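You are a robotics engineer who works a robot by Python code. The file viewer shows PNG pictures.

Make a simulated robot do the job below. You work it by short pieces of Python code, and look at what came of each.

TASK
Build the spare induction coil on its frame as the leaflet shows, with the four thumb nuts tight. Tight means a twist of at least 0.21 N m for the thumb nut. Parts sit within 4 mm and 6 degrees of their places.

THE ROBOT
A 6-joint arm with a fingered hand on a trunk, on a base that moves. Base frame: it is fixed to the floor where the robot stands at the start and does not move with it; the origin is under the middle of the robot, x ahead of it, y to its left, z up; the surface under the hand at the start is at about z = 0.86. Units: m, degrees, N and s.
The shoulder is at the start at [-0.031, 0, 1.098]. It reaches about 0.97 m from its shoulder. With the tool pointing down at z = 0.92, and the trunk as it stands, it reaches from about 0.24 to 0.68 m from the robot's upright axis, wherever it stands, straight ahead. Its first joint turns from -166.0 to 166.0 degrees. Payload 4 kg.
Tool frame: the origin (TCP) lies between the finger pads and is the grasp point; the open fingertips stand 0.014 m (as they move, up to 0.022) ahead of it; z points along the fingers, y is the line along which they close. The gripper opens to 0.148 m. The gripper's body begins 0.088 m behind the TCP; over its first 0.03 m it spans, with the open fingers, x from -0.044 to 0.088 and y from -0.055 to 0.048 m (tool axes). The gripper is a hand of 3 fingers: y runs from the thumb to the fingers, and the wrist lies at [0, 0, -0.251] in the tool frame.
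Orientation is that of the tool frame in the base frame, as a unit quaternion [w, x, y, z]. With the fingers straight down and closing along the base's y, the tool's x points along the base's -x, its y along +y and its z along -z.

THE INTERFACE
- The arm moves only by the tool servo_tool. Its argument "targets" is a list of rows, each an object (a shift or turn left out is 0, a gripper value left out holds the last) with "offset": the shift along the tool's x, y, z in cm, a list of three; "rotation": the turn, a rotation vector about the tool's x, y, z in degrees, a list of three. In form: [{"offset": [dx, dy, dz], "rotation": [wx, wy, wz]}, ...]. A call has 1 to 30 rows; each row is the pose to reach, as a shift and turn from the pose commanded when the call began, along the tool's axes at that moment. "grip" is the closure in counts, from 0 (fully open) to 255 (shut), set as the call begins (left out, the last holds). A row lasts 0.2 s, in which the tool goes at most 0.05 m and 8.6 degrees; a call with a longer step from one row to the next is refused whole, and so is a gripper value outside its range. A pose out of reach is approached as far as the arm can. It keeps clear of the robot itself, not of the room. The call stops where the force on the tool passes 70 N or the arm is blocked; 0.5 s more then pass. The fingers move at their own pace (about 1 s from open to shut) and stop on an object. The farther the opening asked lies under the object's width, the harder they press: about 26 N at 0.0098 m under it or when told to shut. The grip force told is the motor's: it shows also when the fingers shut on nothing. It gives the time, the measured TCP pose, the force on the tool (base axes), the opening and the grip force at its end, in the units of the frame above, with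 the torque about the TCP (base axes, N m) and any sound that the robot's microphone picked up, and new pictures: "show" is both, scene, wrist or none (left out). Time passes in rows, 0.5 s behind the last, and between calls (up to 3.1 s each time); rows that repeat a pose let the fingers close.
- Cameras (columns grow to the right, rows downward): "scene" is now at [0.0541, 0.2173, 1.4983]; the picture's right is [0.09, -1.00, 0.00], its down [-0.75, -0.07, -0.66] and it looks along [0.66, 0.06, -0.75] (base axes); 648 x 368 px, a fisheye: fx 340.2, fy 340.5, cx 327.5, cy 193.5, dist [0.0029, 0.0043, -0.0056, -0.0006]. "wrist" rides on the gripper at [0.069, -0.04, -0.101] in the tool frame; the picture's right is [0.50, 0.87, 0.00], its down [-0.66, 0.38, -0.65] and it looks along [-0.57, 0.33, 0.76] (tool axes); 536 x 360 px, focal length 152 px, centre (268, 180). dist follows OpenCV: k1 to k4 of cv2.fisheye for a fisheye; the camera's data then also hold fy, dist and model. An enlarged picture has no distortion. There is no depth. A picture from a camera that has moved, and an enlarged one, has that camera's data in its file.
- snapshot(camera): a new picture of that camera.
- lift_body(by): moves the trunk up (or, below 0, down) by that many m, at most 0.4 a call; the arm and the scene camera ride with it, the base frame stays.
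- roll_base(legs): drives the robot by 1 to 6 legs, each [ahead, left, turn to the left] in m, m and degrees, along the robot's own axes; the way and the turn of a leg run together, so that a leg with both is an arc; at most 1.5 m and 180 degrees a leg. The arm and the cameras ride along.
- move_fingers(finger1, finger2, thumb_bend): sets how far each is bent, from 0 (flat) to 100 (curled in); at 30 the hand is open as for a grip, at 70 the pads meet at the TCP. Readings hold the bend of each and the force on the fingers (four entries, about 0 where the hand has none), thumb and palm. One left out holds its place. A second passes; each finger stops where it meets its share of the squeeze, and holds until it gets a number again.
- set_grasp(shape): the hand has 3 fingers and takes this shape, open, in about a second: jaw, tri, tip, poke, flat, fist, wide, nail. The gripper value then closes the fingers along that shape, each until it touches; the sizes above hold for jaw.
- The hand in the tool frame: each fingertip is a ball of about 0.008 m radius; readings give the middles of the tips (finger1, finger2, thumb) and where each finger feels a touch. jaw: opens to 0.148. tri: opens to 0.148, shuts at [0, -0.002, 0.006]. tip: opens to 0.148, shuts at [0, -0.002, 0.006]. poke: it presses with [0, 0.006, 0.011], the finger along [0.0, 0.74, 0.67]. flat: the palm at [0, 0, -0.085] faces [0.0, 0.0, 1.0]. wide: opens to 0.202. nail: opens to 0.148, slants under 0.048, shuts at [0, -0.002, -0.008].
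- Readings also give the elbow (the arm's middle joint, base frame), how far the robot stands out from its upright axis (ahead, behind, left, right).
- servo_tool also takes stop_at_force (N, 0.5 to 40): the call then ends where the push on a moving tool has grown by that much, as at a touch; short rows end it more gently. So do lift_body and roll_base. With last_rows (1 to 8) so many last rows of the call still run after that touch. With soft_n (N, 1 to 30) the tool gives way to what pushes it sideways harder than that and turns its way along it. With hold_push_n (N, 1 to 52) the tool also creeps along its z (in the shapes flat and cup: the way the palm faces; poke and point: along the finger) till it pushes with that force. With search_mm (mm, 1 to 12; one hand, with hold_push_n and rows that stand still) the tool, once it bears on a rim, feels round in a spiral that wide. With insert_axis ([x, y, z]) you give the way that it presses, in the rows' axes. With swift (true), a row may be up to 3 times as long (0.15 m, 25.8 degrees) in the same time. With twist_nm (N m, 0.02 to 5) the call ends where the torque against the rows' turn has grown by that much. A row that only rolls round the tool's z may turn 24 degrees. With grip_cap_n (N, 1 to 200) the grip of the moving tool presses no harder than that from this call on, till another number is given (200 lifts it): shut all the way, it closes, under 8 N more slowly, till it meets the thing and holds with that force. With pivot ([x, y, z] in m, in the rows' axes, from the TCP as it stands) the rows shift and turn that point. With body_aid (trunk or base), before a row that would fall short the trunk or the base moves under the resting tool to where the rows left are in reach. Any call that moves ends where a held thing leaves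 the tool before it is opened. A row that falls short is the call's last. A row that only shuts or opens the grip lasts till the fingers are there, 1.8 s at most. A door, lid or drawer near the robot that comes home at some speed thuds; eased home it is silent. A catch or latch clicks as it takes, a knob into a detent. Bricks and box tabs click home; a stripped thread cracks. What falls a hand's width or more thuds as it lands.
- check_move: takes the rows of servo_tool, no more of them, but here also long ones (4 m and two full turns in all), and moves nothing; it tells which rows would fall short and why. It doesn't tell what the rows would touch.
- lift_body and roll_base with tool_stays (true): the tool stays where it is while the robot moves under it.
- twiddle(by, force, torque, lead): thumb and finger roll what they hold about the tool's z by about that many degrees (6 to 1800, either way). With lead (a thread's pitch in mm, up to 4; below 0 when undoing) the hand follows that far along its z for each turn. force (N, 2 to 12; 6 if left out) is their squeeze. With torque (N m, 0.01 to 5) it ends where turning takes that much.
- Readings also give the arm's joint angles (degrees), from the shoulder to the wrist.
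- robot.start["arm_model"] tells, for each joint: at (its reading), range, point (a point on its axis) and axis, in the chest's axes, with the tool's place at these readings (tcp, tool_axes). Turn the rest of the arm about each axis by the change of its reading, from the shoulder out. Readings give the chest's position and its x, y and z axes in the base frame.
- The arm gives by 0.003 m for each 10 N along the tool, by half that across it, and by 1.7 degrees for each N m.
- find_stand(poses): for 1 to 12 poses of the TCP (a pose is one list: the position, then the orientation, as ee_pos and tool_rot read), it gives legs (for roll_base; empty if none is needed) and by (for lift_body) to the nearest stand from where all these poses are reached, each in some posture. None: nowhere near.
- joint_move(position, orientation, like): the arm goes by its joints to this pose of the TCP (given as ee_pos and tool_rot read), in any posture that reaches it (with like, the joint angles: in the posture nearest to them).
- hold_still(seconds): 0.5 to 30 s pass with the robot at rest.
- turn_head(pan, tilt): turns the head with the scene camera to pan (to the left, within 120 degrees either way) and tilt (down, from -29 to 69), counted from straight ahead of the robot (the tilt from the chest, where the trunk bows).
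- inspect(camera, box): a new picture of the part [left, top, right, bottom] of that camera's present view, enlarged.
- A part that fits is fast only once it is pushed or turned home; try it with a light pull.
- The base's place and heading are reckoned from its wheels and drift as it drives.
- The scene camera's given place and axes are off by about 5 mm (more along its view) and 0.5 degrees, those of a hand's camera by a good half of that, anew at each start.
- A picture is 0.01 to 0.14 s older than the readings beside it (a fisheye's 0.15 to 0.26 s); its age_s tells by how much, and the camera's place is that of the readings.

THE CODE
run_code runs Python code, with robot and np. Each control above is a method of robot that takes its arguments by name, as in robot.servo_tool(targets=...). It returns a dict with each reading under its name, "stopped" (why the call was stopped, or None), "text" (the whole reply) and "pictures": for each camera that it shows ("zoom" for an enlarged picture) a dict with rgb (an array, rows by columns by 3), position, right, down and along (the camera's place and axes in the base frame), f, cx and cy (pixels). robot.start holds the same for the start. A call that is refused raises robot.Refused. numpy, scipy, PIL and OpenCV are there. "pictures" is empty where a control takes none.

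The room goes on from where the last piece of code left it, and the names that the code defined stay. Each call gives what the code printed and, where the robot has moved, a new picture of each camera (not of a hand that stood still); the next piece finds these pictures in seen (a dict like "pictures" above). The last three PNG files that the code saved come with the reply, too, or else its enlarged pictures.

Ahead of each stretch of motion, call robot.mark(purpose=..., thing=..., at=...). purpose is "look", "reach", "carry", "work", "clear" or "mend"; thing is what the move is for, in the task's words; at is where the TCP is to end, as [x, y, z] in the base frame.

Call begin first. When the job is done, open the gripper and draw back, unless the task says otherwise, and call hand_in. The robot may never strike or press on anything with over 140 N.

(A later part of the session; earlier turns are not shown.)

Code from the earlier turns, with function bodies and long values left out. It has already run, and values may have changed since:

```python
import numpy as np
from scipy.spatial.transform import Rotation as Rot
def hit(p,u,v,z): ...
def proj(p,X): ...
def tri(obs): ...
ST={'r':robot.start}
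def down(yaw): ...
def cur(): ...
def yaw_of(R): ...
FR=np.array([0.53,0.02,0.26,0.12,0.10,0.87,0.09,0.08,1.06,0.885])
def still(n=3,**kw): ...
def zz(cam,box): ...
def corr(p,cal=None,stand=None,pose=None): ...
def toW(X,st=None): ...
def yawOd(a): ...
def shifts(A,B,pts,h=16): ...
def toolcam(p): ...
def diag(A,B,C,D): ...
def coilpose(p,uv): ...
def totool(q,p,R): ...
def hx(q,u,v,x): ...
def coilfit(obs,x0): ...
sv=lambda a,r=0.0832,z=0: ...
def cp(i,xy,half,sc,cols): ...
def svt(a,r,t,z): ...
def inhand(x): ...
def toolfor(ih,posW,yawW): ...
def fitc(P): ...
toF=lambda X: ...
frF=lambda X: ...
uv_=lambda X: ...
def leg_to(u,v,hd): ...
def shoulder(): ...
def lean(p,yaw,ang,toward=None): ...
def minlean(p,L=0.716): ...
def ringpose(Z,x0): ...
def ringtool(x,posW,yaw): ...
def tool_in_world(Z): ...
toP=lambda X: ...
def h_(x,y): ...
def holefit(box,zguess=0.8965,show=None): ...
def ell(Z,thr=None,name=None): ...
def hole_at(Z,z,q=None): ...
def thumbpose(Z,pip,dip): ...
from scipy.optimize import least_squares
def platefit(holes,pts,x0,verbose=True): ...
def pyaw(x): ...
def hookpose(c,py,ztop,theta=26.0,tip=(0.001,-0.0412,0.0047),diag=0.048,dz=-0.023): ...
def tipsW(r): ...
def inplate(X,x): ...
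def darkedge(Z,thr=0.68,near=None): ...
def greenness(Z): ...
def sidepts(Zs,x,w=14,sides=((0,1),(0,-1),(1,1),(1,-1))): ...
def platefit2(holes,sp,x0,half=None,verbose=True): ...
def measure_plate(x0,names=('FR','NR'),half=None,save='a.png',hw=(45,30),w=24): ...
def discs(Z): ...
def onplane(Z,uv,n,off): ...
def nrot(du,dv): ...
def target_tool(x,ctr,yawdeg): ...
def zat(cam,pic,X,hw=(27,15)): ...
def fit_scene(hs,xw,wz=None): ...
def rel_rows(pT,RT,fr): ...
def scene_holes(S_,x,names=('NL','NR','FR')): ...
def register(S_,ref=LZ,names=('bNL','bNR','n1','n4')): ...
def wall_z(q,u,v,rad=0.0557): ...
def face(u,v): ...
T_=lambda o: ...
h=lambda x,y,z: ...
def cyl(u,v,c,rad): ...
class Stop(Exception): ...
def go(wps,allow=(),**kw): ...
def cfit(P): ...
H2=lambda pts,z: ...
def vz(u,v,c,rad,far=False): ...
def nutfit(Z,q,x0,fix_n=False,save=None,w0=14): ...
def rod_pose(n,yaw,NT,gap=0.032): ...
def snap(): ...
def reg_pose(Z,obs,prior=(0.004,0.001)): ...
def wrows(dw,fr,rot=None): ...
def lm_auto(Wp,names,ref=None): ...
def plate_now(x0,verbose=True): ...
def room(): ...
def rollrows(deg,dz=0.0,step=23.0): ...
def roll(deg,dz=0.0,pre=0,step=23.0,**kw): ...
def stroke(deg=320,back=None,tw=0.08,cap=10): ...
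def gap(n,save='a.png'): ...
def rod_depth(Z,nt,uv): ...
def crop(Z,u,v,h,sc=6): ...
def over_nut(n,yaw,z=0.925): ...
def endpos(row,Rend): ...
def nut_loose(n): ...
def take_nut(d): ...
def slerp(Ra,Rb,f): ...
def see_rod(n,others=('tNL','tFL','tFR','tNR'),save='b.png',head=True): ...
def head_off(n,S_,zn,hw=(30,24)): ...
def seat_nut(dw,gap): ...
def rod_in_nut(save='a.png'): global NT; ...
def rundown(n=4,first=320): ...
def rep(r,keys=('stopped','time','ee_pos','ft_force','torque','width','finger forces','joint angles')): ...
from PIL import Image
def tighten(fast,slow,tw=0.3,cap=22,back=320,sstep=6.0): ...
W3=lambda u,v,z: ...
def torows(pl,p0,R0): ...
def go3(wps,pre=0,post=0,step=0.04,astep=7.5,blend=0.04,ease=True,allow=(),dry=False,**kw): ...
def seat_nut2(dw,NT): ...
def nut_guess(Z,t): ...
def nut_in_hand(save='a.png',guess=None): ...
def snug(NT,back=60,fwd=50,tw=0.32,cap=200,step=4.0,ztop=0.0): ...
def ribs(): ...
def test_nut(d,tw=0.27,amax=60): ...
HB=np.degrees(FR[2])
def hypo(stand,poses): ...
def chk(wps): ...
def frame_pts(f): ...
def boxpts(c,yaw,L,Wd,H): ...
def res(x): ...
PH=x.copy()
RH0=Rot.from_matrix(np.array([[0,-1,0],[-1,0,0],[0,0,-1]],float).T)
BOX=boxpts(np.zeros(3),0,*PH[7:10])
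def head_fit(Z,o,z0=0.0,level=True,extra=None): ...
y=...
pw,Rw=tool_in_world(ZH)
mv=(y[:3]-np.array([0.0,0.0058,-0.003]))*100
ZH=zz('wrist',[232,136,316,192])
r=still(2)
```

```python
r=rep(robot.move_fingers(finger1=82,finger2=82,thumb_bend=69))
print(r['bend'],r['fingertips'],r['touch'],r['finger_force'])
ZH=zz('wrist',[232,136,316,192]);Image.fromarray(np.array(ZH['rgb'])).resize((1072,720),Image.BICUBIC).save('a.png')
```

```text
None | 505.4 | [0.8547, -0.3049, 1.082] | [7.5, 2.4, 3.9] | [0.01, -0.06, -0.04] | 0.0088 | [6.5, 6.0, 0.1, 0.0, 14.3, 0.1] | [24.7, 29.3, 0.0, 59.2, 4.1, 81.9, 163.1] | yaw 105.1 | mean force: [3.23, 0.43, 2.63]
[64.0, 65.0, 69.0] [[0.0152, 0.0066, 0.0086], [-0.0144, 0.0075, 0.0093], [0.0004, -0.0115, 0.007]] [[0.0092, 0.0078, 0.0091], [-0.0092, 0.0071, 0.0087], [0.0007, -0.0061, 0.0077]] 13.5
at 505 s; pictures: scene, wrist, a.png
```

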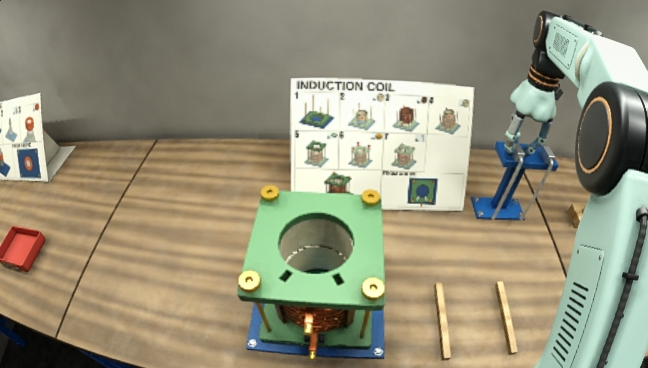

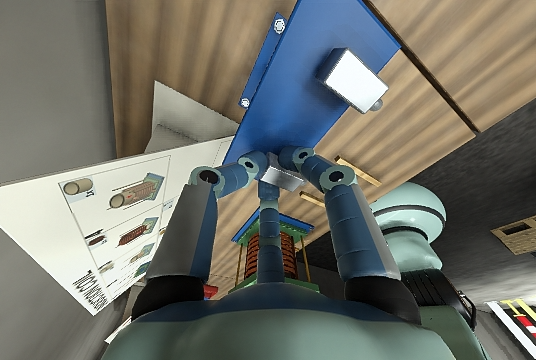

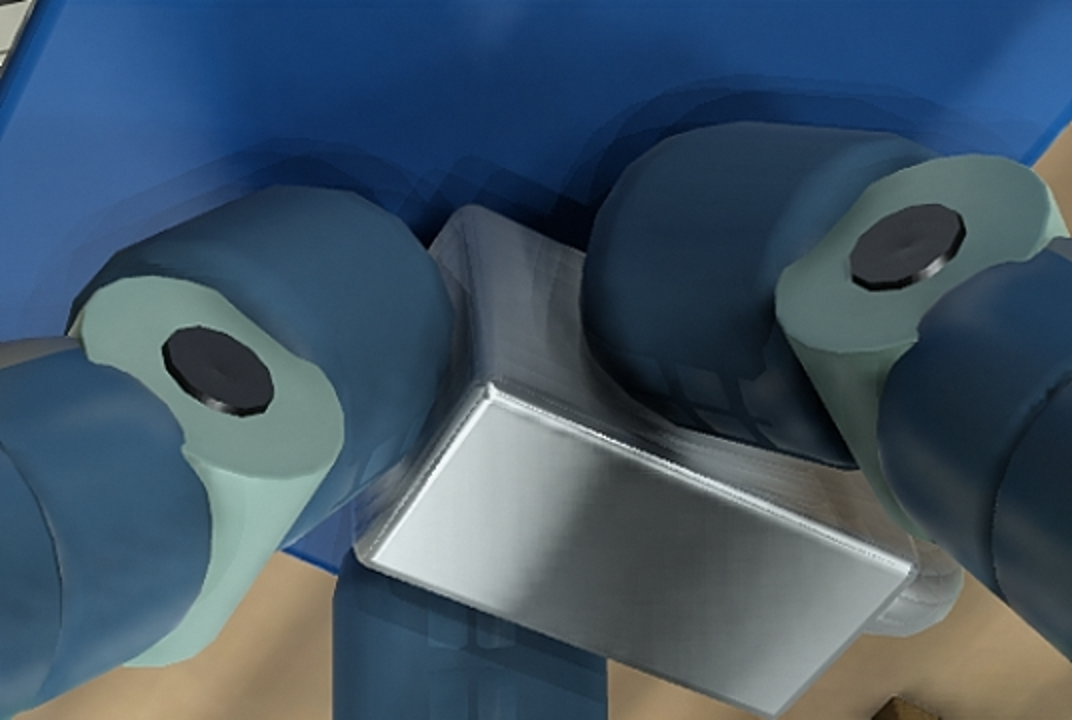

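```python
r=rep(robot.servo_tool(targets=[{'offset':[0,-0.25,-0.05]},{'offset':[0,-0.45,-0.1]},{'offset':[0,-0.45,-0.1]}],grip_cap_n=200))
print(r['bend'],r['fingertips'],r['touch'],r['finger_force'])
```

```text
None | 506.5 | [0.8561, -0.3043, 1.0817] | [2.3, 0.9, 1.9] | [-0.01, -0.05, 0.0] | 0.0073 | [6.4, 6.2, 0.0, 0.1, 7.6, 0.0] | [24.6, 30.2, 0.0, 57.7, 4.1, 82.9, 163.3] | yaw 105.1
[64.0, 64.0, 70.0] [[0.0152, 0.0066, 0.0086], [-0.0143, 0.0075, 0.0089], [0.0002, -0.009, 0.0059]] [[0.009, 0.0061, 0.009], [-0.0087, 0.0065, 0.0092], [0.0002, -0.0037, 0.0077]] 10.1
at 506 s; pictures: scene, wrist
```

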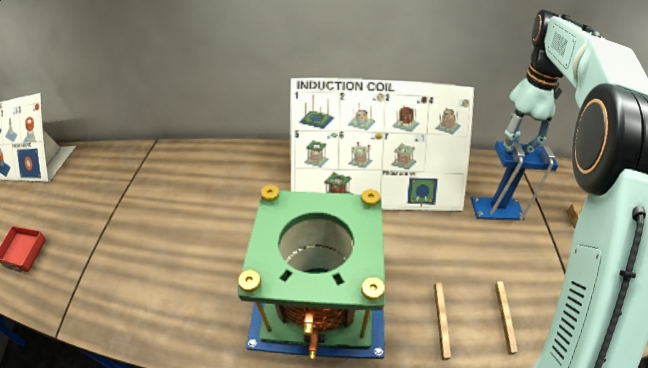

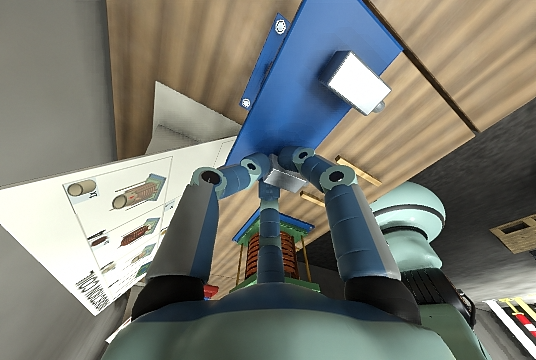

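```python
robot.mark(purpose='mend',thing='probe',at=[float(x) for x in W3(0.7369,-0.5147,1.082)])
r=rep(robot.servo_tool(targets=[{'offset':[0,0,0]},{'offset':[0,0,0]},{'offset':[0,0.6,0]},{'offset':[0,1.4,0]}],grip=178))
if r['stopped']: raise Stop(r['stopped'])
ZH=zz('wrist',[228,136,312,192]);Image.fromarray(np.array(ZH['rgb'])).resize((1072,720),Image.BICUBIC).save('a.png')
```

```text
None | 507.8 | [0.8409, -0.3077, 1.0811] | [0.0, -0.1, 0.2] | [-0.01, 0.0, -0.01] | 0.0444 | [0.0, 0.0, 0.1, 0.0, 0.0, 0.0] | [25.0, 27.2, 0.0, 63.1, 4.2, 80.4, 162.8] | yaw 105.1
at 508 s; pictures: scene, wrist, a.png
```

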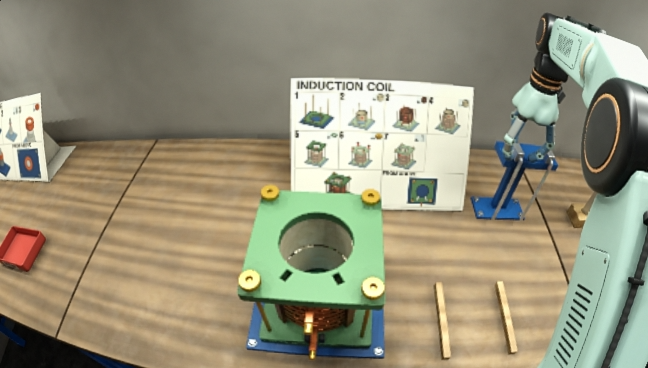

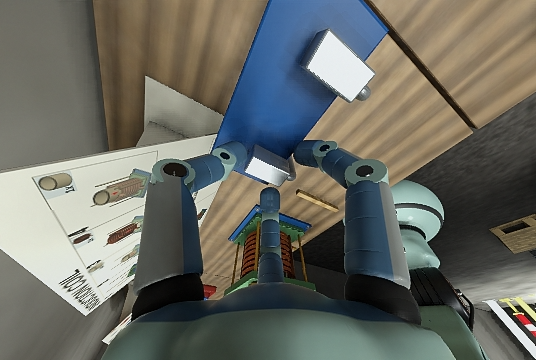

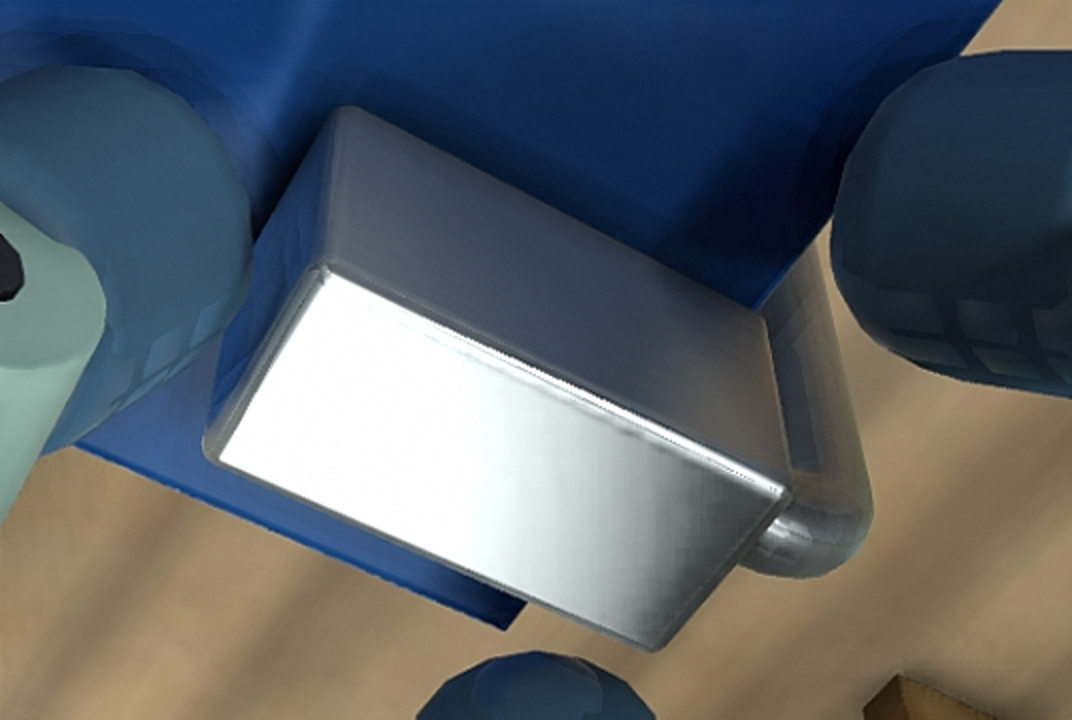

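```python
y=head_fit(ZH,{'trR':(323,264),'trL':(200,452),'tfR':(792,489),'tfL':(656,655),'brR':(346,103),'bfR':(765,314)},0.0)
rt=0.018-y[1]+0.0055;tb=64-(rt-0.0169)/0.00183;print('thumb contact radius',rt,'bend',tb)
robot.mark(purpose='reach',thing='probe',at=[float(x) for x in cur()[0]])
r=rep(robot.move_fingers(finger1=90,finger2=90,thumb_bend=float(tb+1.5)))
print(r['bend'],r['fingertips'],r['touch'],r['finger_force'])
ZH=zz('wrist',[228,136,312,192]);Image.fromarray(np.array(ZH['rgb'])).resize((1072,720),Image.BICUBIC).save('a.png')
```

```text
head top in tool [-0.2 -3.2 -1.7] rot [-0.1  0.   0.2] res [-0.9 -0.9  2.2  1.4  1.2  1.1 -0.7 -1.7 -1.3 -1.4 -0.8  1.6]
thumb contact radius 0.026745409134275124 bend 58.61999500859283
None | 509.6 | [0.8415, -0.3092, 1.0803] | [0.0, 0.1, -0.4] | [-0.01, -0.03, 0.02] | 0.0214 | [10.1, 10.1, 0.0, 0.0, 8.3, 0.1] | [25.1, 27.2, 0.0, 63.1, 4.2, 80.5, 162.7] | yaw 105.1 | mean force: [-0.24, 0.08, 0.03]
[68.0, 67.0, 59.0] [[0.0145, 0.0072, 0.0014], [-0.015, 0.0067, 0.003], [0.0007, -0.0267, 0.0064]] [[0.009, 0.0075, 0.0023], [-0.0086, 0.0063, 0.0032], [-0.0007, -0.021, 0.0059]] 14.0
at 510 s; pictures: scene, wrist, a.png
```

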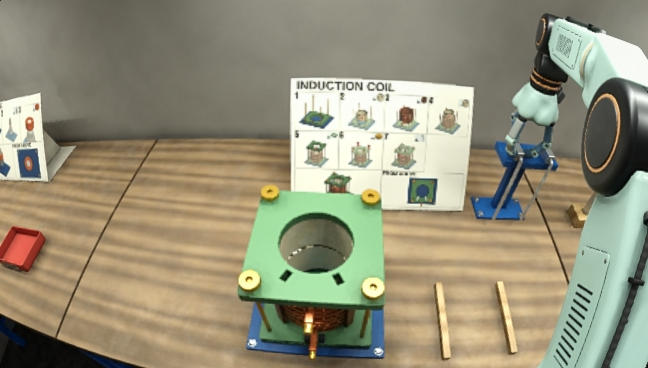

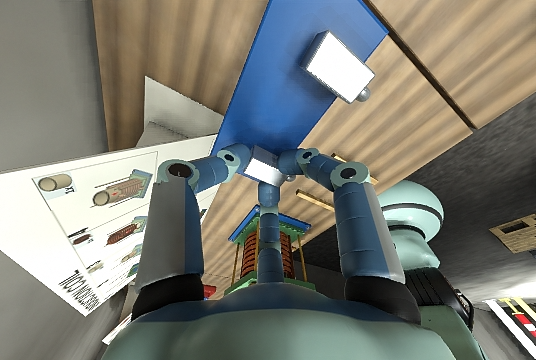

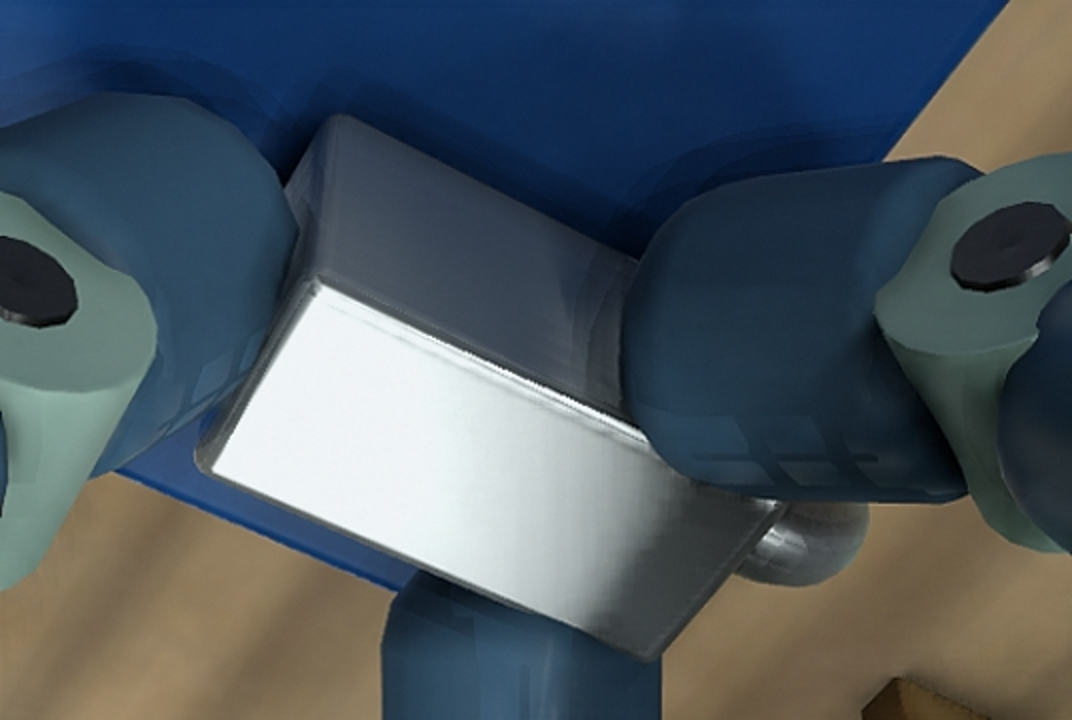

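```python
Z0=ZH
Pslot=W3(0.443,-0.077,1.083)
robot.mark(purpose='carry',thing='probe',at=[float(x) for x in Pslot])
r=rep(robot.servo_tool(targets=[{'offset':[0,0,-0.3]},{'offset':[0,0,-0.7]},{'offset':[0,0,-0.9]}],stop_at_force=8))
print(r['bend'],r['fingertips'],r['touch'],r['finger_force'])
ZH=zz('wrist',[228,136,312,192]);Image.fromarray(np.array(ZH['rgb'])).resize((1072,720),Image.BICUBIC).save('a.png')
ZC=zz('scene',[490,125,550,175]);Image.fromarray(np.array(ZC['rgb'])).resize((1000,1000),Image.BICUBIC).save('b.png')
```

```text
None | 510.9 | [0.8408, -0.3084, 1.0906] | [-0.2, 0.8, -2.4] | [0.02, -0.01, 0.03] | 0.0214 | [10.2, 10.2, 0.0, 0.0, 8.3, 0.1] | [25.1, 27.2, 0.0, 61.6, 4.1, 82.0, 162.7] | yaw 105.1
[68.0, 67.0, 59.0] [[0.0145, 0.0072, 0.0014], [-0.015, 0.0067, 0.003], [0.0007, -0.0267, 0.0064]] [[0.0093, 0.0065, 0.002], [-0.009, 0.0071, 0.0032], [0.0001, -0.0218, 0.0063]] 14.0
at 511 s; pictures: scene, wrist, a.png, b.png
```

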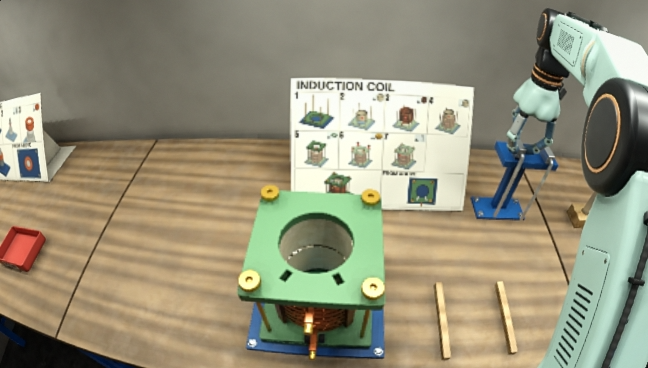

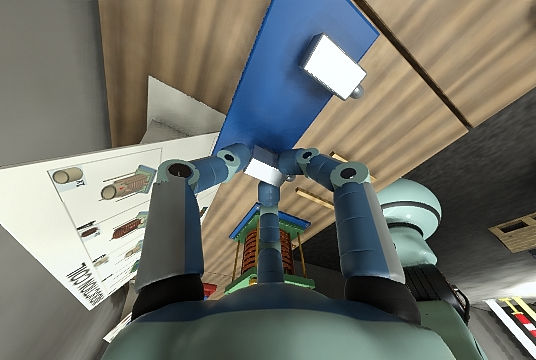

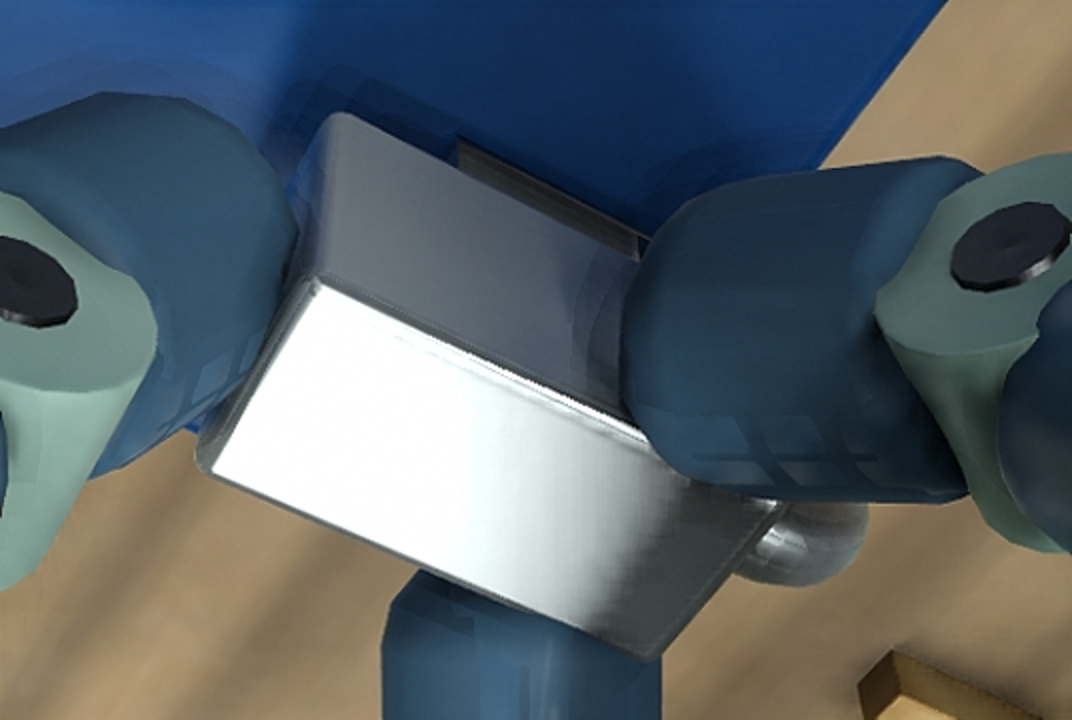

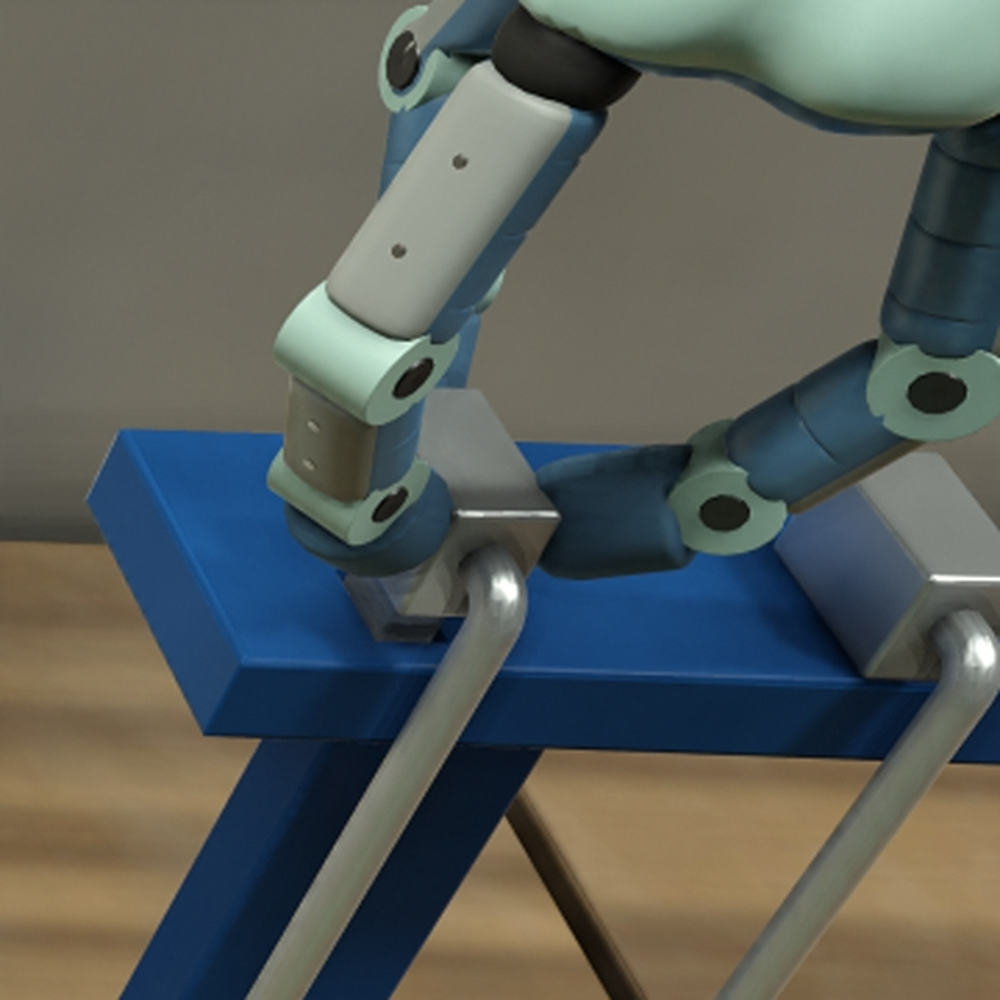

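```python
p,R=cur();C=uv_(FR[:2])
def slot_pose(az,r,z):
    a=np.radians(az);return W3(C[0]+r*np.cos(a),C[1]+r*np.sin(a),z),down(yawOd(HB+az+90))
Pe,Re=slot_pose(150,0.040,1.305)
wps=[(p+[0,0,0.04],R),(W3(0.675,-0.49,1.17),down(yawOd(HB+115))),(W3(0.56,-0.33,1.305),down(yawOd(HB+175))),(Pe,Re)]
if go3(wps,post=1,blend=0.02,step=0.035,dry=True):
    go3(wps,post=1,blend=0.02,step=0.035)
    r=ST['r'];print(r['bend'],r['fingertips'],r['touch'])
    ZH=zz('wrist',[228,136,312,192]);Image.fromarray(np.array(ZH['rgb'])).resize((1072,720),Image.BICUBIC).save('a.png')
    ZW=zz('wrist',[200,60,350,160]);Image.fromarray(np.array(ZW['rgb'])).resize((1072,720),Image.BICUBIC).save('b.png')
```

```text
trim [-0.6 -0.2 -0.9] rows 23
every row is in reach
fingertips at the last pose, as now bent (base frame): [[0.489, 0.043, 1.303], [0.482, 0.015, 1.302], [0.453, 0.039, 1.299]]
trim [-0.6 -0.2 -0.9] rows 23
None | 515.8 | [0.4777, 0.0319, 1.3041] | [-0.4, 0.3, -2.5] | [0.01, 0.0, 0.0] | 0.021 | [10.0, 10.0, 0.0, 0.1, 7.7, 0.1] | [-39.7, 0.3, 0.0, 67.8, -6.3, 104.3, 75.9] | yaw -105.0
[68.0, 67.0, 59.0] [[0.0145, 0.0072, 0.0014], [-0.015, 0.0067, 0.003], [-0.0003, -0.0262, 0.0048]] [[0.0092, 0.0074, 0.0014], [-0.0096, 0.0062, 0.0029], [-0.0005, -0.0209, 0.0054]]
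at 516 s; pictures: scene, wrist, a.png, b.png
```

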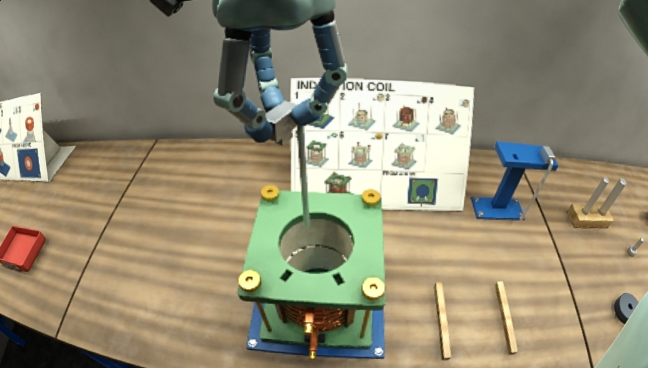

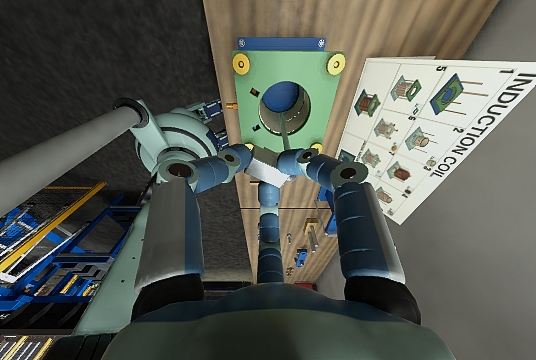

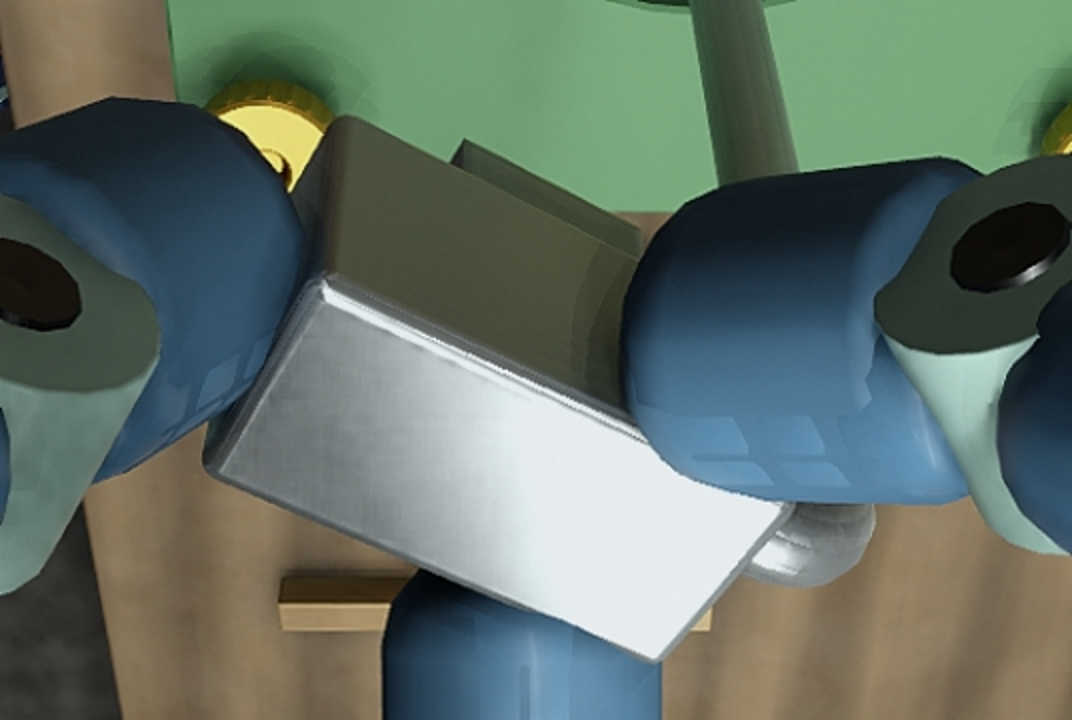

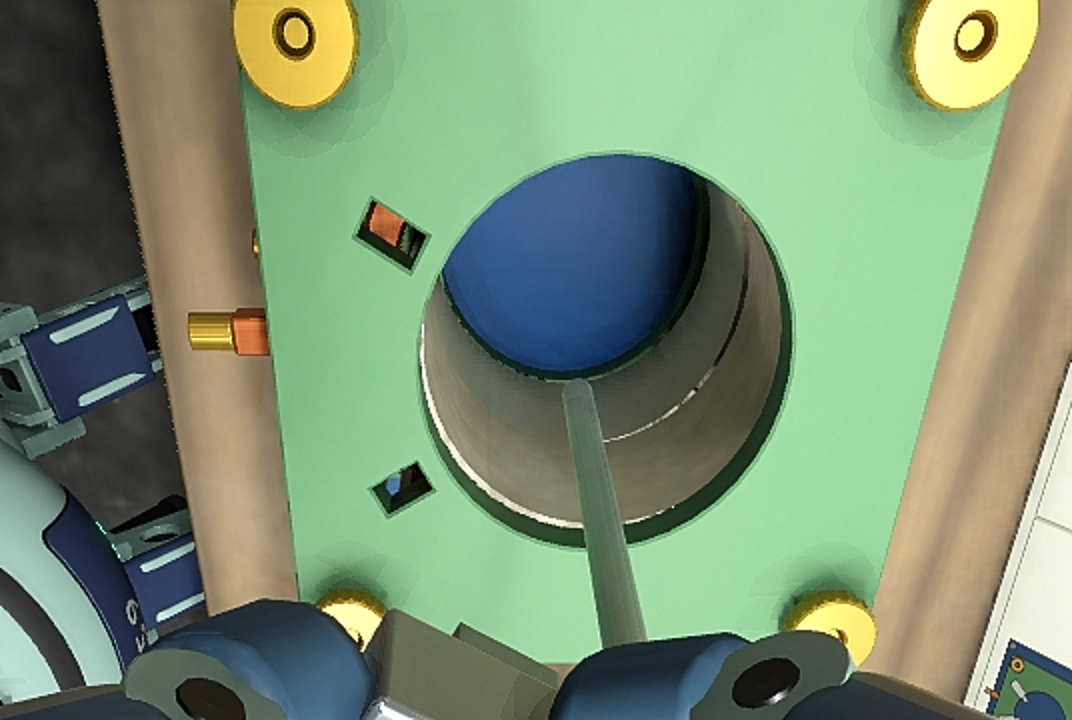

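```python
ZT=zz('scene',[280,205,335,245]);Image.fromarray(np.array(ZT['rgb'])).resize((972,972),Image.BICUBIC).save('a.png')
ZG=zz('scene',[255,95,320,150]);Image.fromarray(np.array(ZG['rgb'])).resize((972,972),Image.BICUBIC).save('b.png')
ZWt=zz('wrist',[262,100,300,126]);Image.fromarray(np.array(ZWt['rgb'])).resize((1072,720),Image.BICUBIC).save('c.png')
```

```text
at 516 s; pictures: a.png, b.png, c.png
```

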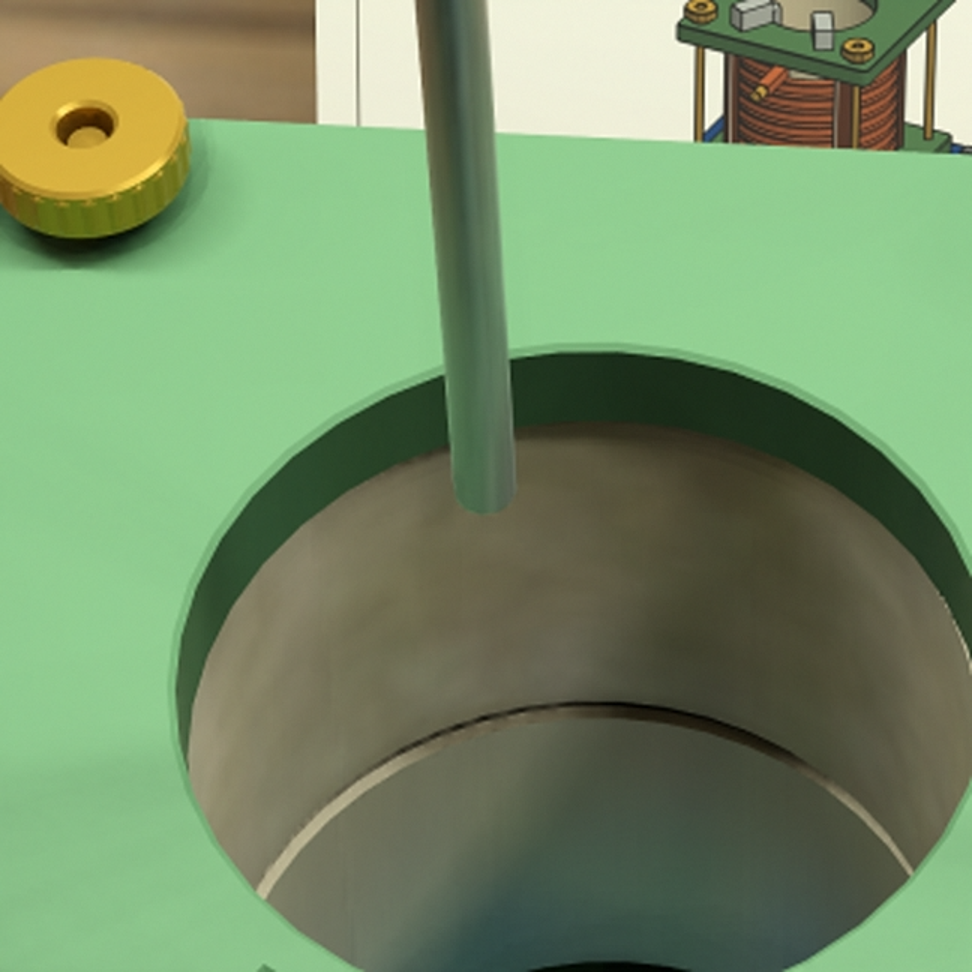

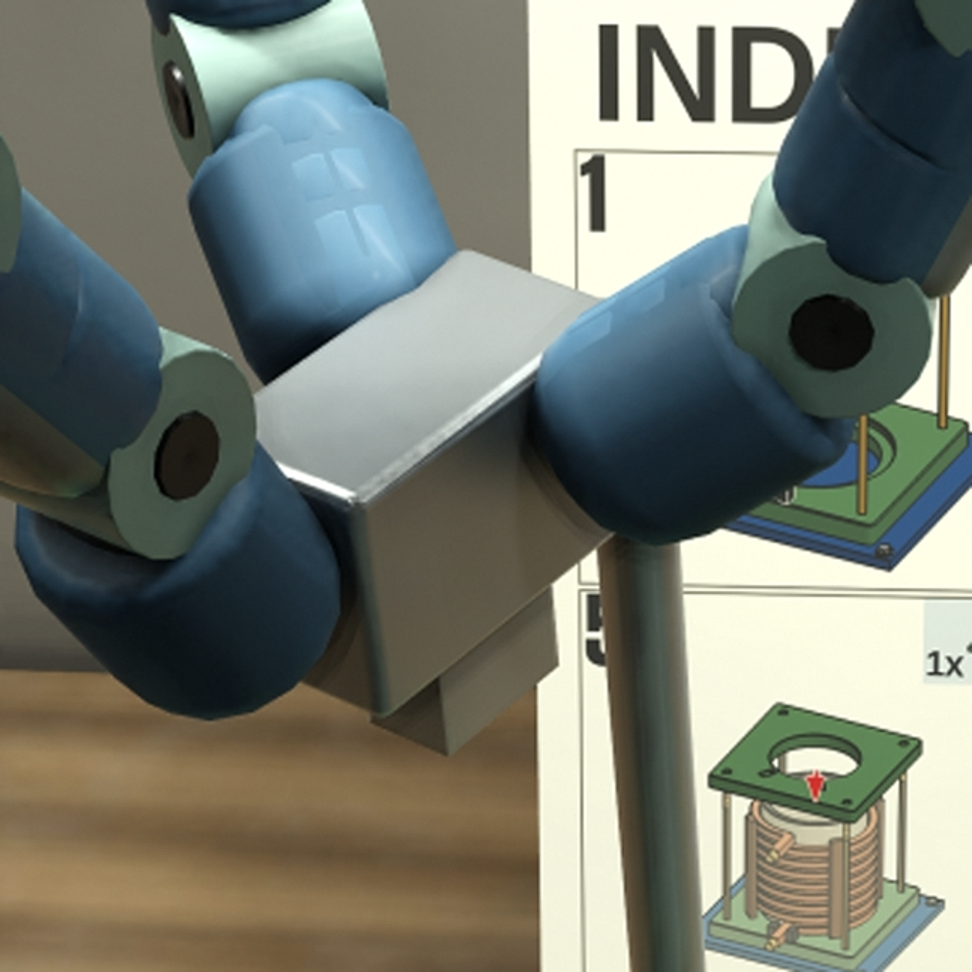

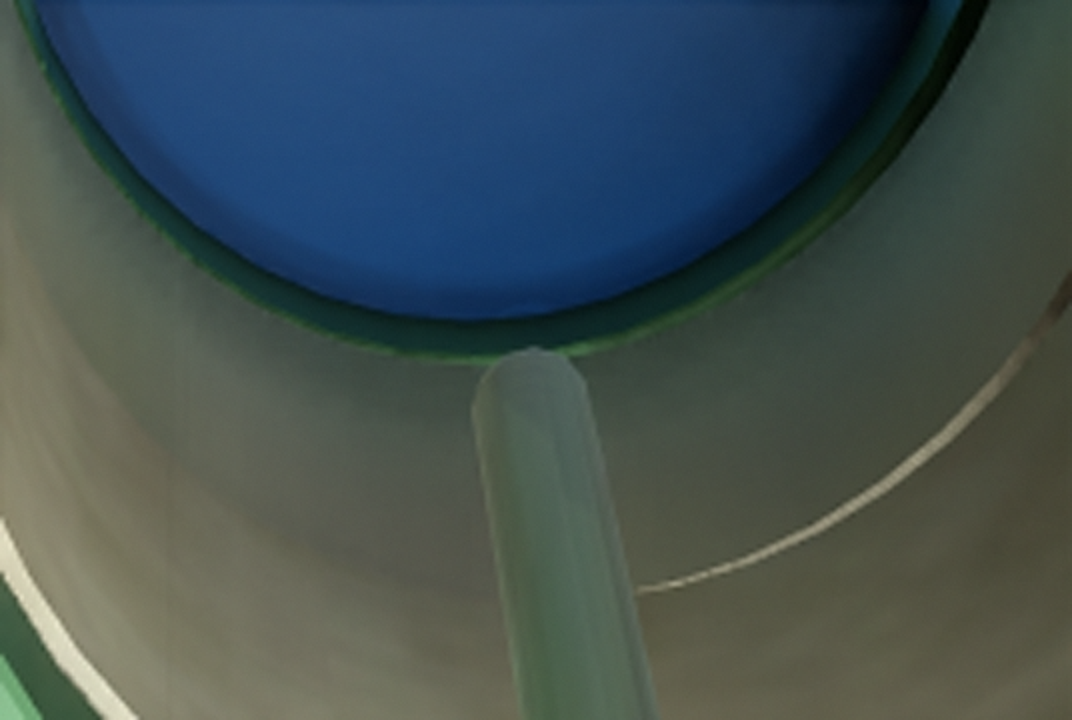

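```python
s2=lambda uv,s=2:(np.array(uv,float)+.5)/s-.5
Xt,e=tri([(corr(ZT),*s2((485,488),1.5)),(corr(ZWt),*s2((531,407)))]);pw,Rw=tool_in_world(ZWt);tipT=Rw.inv().apply(Xt-pw);print('wire tip',uv_(Xt),e,'in tool',(tipT*1e3).round(1))
oH={'trR':(326,274),'trL':(202,466),'tfR':(795,505),'tfL':(657,663),'brR':(344,114)}
y=head_fit(ZH,oH,0.0,level=False)
# joint fit of head, peg and wire in both views
t=toolcam(ZH);qg=corr(ZG)
def pegpts(g): return {'p'+a+b:np.array([g[3]+sx*g[0]/2,sy*g[1]/2,-0.0214-g[2]]) for a,sx in(('r',1),('f',-1)) for b,sy in(('L',1),('R',-1))}
oW=dict(oH,prR=(464,139),pfR=(641,228));oG={'trL':(357,505),'brL':(383,714),'tfR':(466,249),'prL':(447,756),'pfL':(558,664),'prR':(371,721)}
def res(x):
    R=Rot.from_rotvec(x[3:6])*RH0;B=dict(BOX,**pegpts(x[6:10]));out=[]
    for k,uv in oW.items(): out+=list((proj(t,x[:3]+R.apply(B[k]))[0]-s2(uv))/1.5)
    for k,uv in oG.items(): out+=list((proj(qg,pw+Rw.apply(x[:3]+R.apply(B[k]))+x[10:13])[0]-s2(uv,1.5))/1.5)
    w=x[:3]+R.apply([x[13],0,-x[14]]);out+=list((w-tipT)/0.001)
    return np.r_[out,x[10:13]/0.002,(x[13]+0.028)/0.002]
r_=least_squares(res,np.r_[y,0.015,0.008,0.012,0,0,0,0,-0.028,0.19],x_scale=0.01);x=r_.x
print('head',(x[:3]*1e3).round(1),np.degrees(x[3:6]).round(1),'peg l,w,h,off',(x[6:10]*1e3).round(1),'cam',(x[10:13]*1e3).round(1),'wire',x[13:],'\n',r_.fun.round(1))
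HT=x[:6].copy();PEG=x[6:10].copy();WIRE=x[13:].copy()
q=corr(ZW)
for nm_,cs in (('left',[(372,196),(433,235),(412,275),(352,236)]),('right',[(418,460),(438,491),(388,519),(367,487)])):
    Pp=np.array([uv_(hit(q,*s2(c),1.0645)) for c in cs]);print(nm_,Pp[:,:2].mean(0)-C[:2],Pp[:,:2]-C[:2])
print([uv_(hit(q,*s2(c),1.0803))[:2]-C[:2] for c in [(294,33),(975,35)]])
```

```text
wire tip [ 0.4934 -0.1049  1.1153] [5.384384960167024e-05, 5.384384960165499e-05] in tool [  0.7  24.8 189.9]
head top in tool [-0.6 -2.9 -2.4] rot [ 0.  -0.6  0.6] res [-0.8 -0.1  1.6  0.5  0.4 -0.6 -1.2  0.9  0.  -0.7]
head [-0.7 -2.9 -2.4] [-0.   0.3  0.2] peg l,w,h,off [16.   8.7 12.9 -1.9] cam [ 0.8  1.  -0.3] wire [-0.0277  0.1923] 
 [-1.2  0.9  1.2  0.5  0.4 -0.3 -0.3 -0.   0.3 -0.9  0.2 -0.5 -0.4  0.2 -0.8 -0.   0.2  0.5  0.4 -0.3 -0.1 -0.4  0.3 -0.   0.1  0.2 -0.3  0.1  0.
  0.4  0.5 -0.2  0.2]
left [-0.0618  0.0348] [[-0.0669  0.0444]
 [-0.0505  0.035 ]
 [-0.0568  0.0249]
 [-0.0731  0.0347]]
right [-0.0625 -0.0375] [[-0.0571 -0.0279]
 [-0.0511 -0.038 ]
 [-0.0678 -0.0474]
 [-0.0739 -0.0367]]
[array([-0.0819,  0.0808]), array([0.082 , 0.0806])]
at 516 s; pictures: none, as the robot has not moved
```

```python
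Pe,Re=slot_pose(150,0.071,1.1185);Pm,_=slot_pose(150,0.055,1.19)
wps=[(Pm,Re),(Pe,Re)]
if go3(wps,post=1,step=0.03,dry=True):
    go3(wps,post=1,step=0.03)
    ZH=zz('wrist',[228,120,312,186]);Image.fromarray(np.array(ZH['rgb'])).resize((1072,720),Image.BICUBIC).save('a.png')
    S_,W_=snap();ZG=zat('scene',S_,toW(Pe)-[0,0,0.03],(30,28));Image.fromarray(np.array(ZG['rgb'])).resize((972,972),Image.BICUBIC).save('b.png')
```

```text
trim [-0.8  0.8 -0.2] rows 9
every row is in reach
fingertips at the last pose, as now bent (base frame): [[0.459, 0.051, 1.117], [0.452, 0.023, 1.116], [0.424, 0.046, 1.114]]
trim [-0.8  0.8 -0.2] rows 9
None | 517.9 | [0.4478, 0.0367, 1.1175] | [-0.2, 0.1, -2.4] | [0.0, 0.01, -0.01] | 0.0208 | [10.0, 9.8, 0.1, 0.0, 7.6, 0.0] | [-41.1, -3.3, 0.0, 103.9, -6.6, 72.1, 81.0] | yaw -105.1
at 518 s; pictures: scene, wrist, a.png, b.png
```

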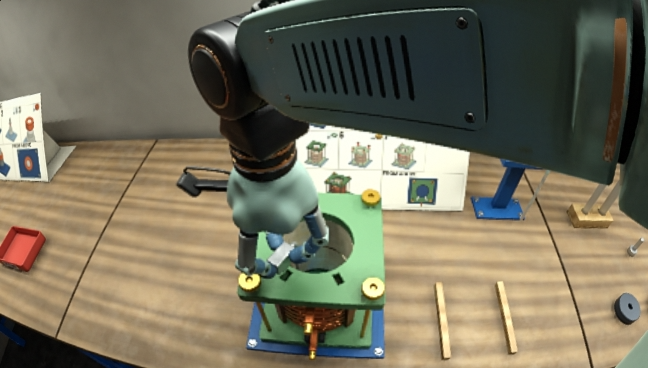

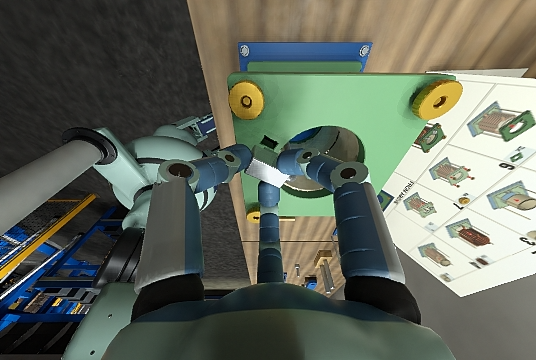

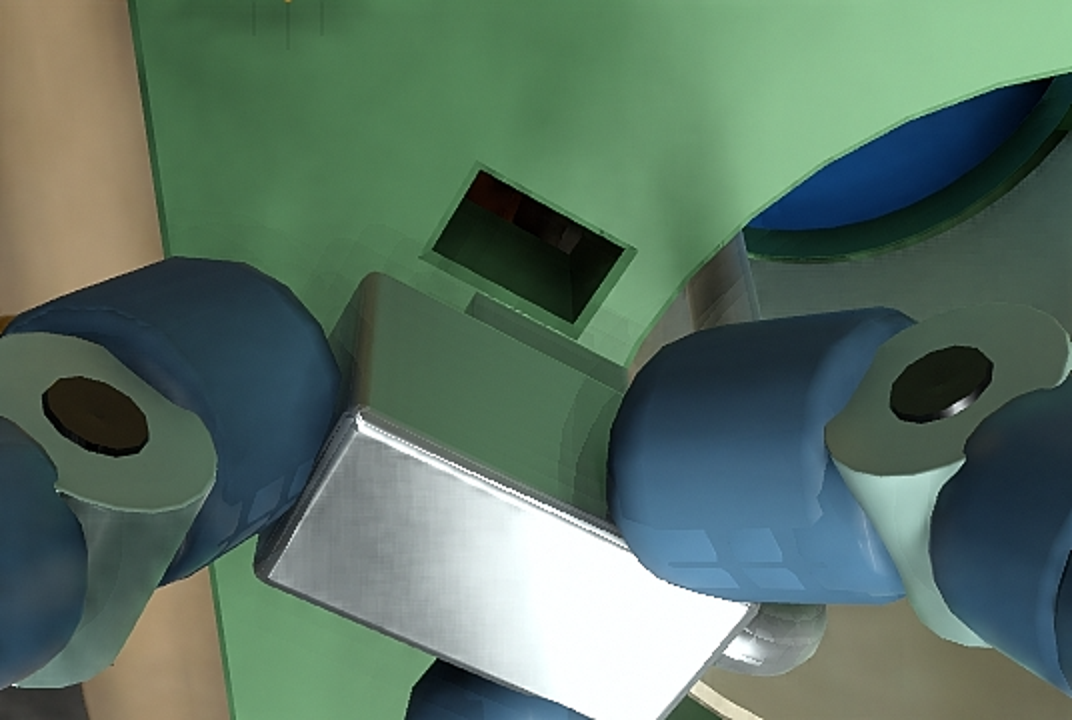

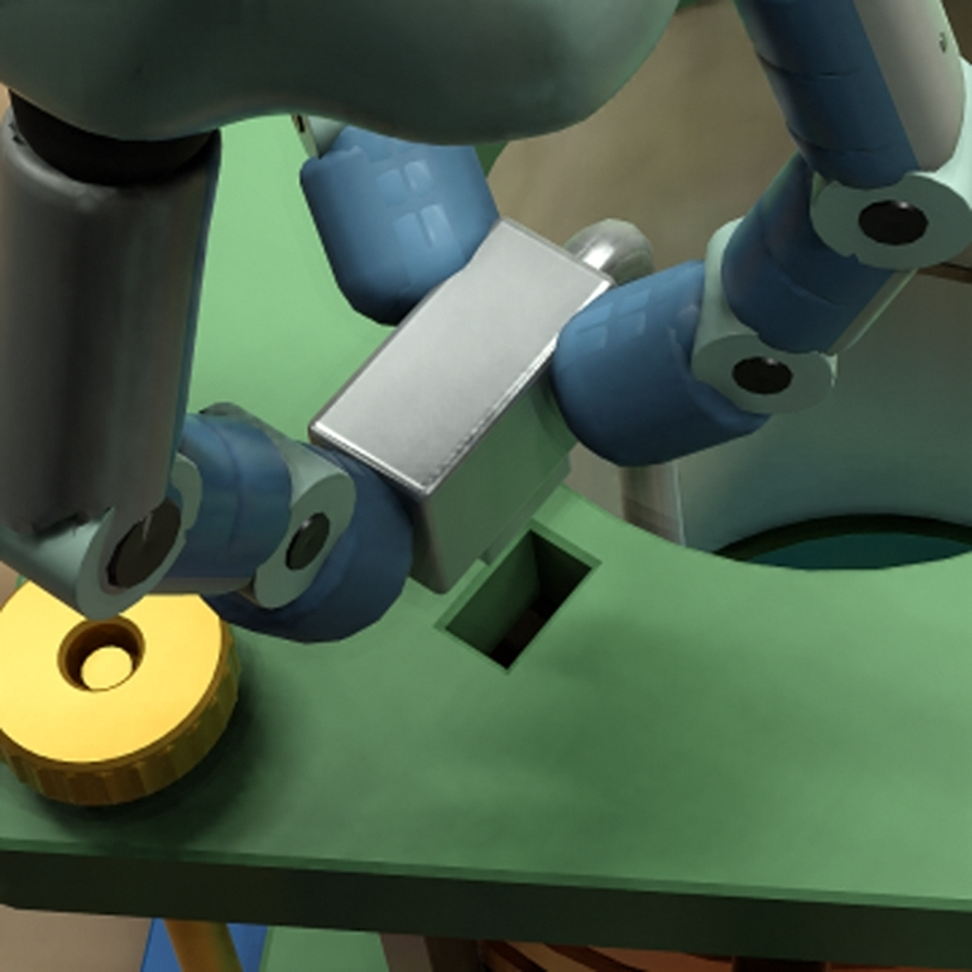

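```python
SL={a+b:np.array([sx*0.0095,sy*0.006,0]) for a,sx in(('r',1),('f',-1)) for b,sy in(('L',1),('R',-1))}
def peg_slot(ZH,oW,sW,ZG=None,oG={},sG={}):
    t=toolcam(ZH);pw,Rw=tool_in_world(ZH);B=dict(BOX,**pegpts(PEG));qg=corr(ZG) if ZG else None
    Rlev=Rw.inv()*down(yaw_of(Rw))*RH0
    def res(x):
        R=Rot.from_rotvec(x[3:6])*RH0;Rs=Rlev*Rot.from_euler('z',x[9]);out=[]
        for k,uv in oW.items(): out+=list((proj(t,x[:3]+R.apply(B[k]))[0]-s2(uv))/(0.7 if k[0]=='p' else 1.2))
        for k,uv in sW.items(): out+=list((proj(t,x[6:9]+Rs.apply(SL[k]*x[13]))[0]-s2(uv))/0.6)
        for k,uv in oG.items(): out+=list((proj(qg,pw+Rw.apply(x[:3]+R.apply(B[k]))+x[10:13])[0]-s2(uv,1.5))/1.5)
        for k,uv in sG.items(): out+=list((proj(qg,pw+Rw.apply(x[6:9]+Rs.apply(SL[k]*x[13]))+x[10:13])[0]-s2(uv,1.5))/1.0)
        return np.r_[out,x[10:13]/0.003,((pw+Rw.apply(x[6:9]))[2]-1.0645)/0.0012,(x[13]-1)/0.02,(x[3:5]-HT[3:5])/0.01,(x[2]-HT[2])/0.0006]
    r=least_squares(res,np.r_[HT,0,0,0.053,0,0,0,0,1],x_scale=0.01);x=r.x;R=Rot.from_rotvec(x[3:6])*RH0;Rs=Rlev*Rot.from_euler('z',x[9])
    pb=x[:3]+R.apply([PEG[3],0,-0.0214-PEG[2]]);d=x[6:9]-pb;rv=(Rs*R.inv()).as_rotvec(degrees=True)
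    dw=Rw.apply(d);print('head',(x[:3]*1e3).round(1),np.degrees(x[3:6]).round(1),'slot-peg tool',(d*1e3).round(2),'world',(dw*1e3).round(2),'rot',rv.round(1),'slot z',(pw+Rw.apply(x[6:9]))[2].round(4),'scale',x[13].round(3),'cam',(x[10:13]*1e3).round(1),'\n',r.fun.round(1));return dw,rv,x
oW={'trR':(360,406),'trL':(254,573),'tfR':(757,605),'brR':(375,270),'prR':(477,292),'pfR':(626,368)};sW={'rR':(477,161),'fR':(638,249),'fL':(577,338),'rL':(417,257)}
oG={'trR':(308,431),'trL':(427,498),'tfR':(503,218),'tfL':(614,284),'brL':(443,594),'prL':(490,566),'pfL':(570,468)};sG={'rR':(435,627),'rL':(510,677),'fL':(603,563),'fR':(532,518)}
peg_slot(ZH,oW,sW);dw,rv,x=peg_slot(ZH,oW,sW,ZG,oG,sG)
```

```text
head [-0.8 -2.7 -2.1] [-0.   0.3  0.5] slot-peg tool [ 0.65 -0.18 21.21] world [ -0.05   0.71 -21.21] rot [-0.1 -0.4 -0.5] slot z 1.0646 scale 1.004 cam [-0.  0.  0.] 
 [-1.3  1.2  0.8 -0.7  0.9 -0.2  0.3 -0.8 -0.2 -0.7 -0.2  1.1 -1.  -0.5 -0.   0.1 -0.3  0.6  1.4 -0.2 -0.   0.   0.   0.1  0.2 -0.  -0.1  0.4]
head [-0.7 -2.7 -2.2] [-0.1  0.2  0.1] slot-peg tool [-0.03  0.12 22.7 ] world [  0.07  -0.01 -22.71] rot [ 0.  -0.3  0. ] slot z 1.0632 scale 1.011 cam [ 0.5  2.3 -2.8] 
 [-1.7  1.3  1.  -0.3  1.3 -0.7  0.  -0.5 -0.1 -0.4  0.4  0.9 -0.9 -0.6 -0.3  0.2 -0.8  0.5  1.3 -0.5  0.2 -1.2 -1.5  1.3 -0.1 -0.1  0.7 -0.2  0.2
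  0.8 -0.4 -0.1  0.4  0.9  0.3  0.5  0.2 -0.7  1.  -0.1 -1.  -0.7  0.2  0.8 -0.9 -1.1  0.5 -0.2 -0.2  0.3]
at 518 s; pictures: none, as the robot has not moved
```

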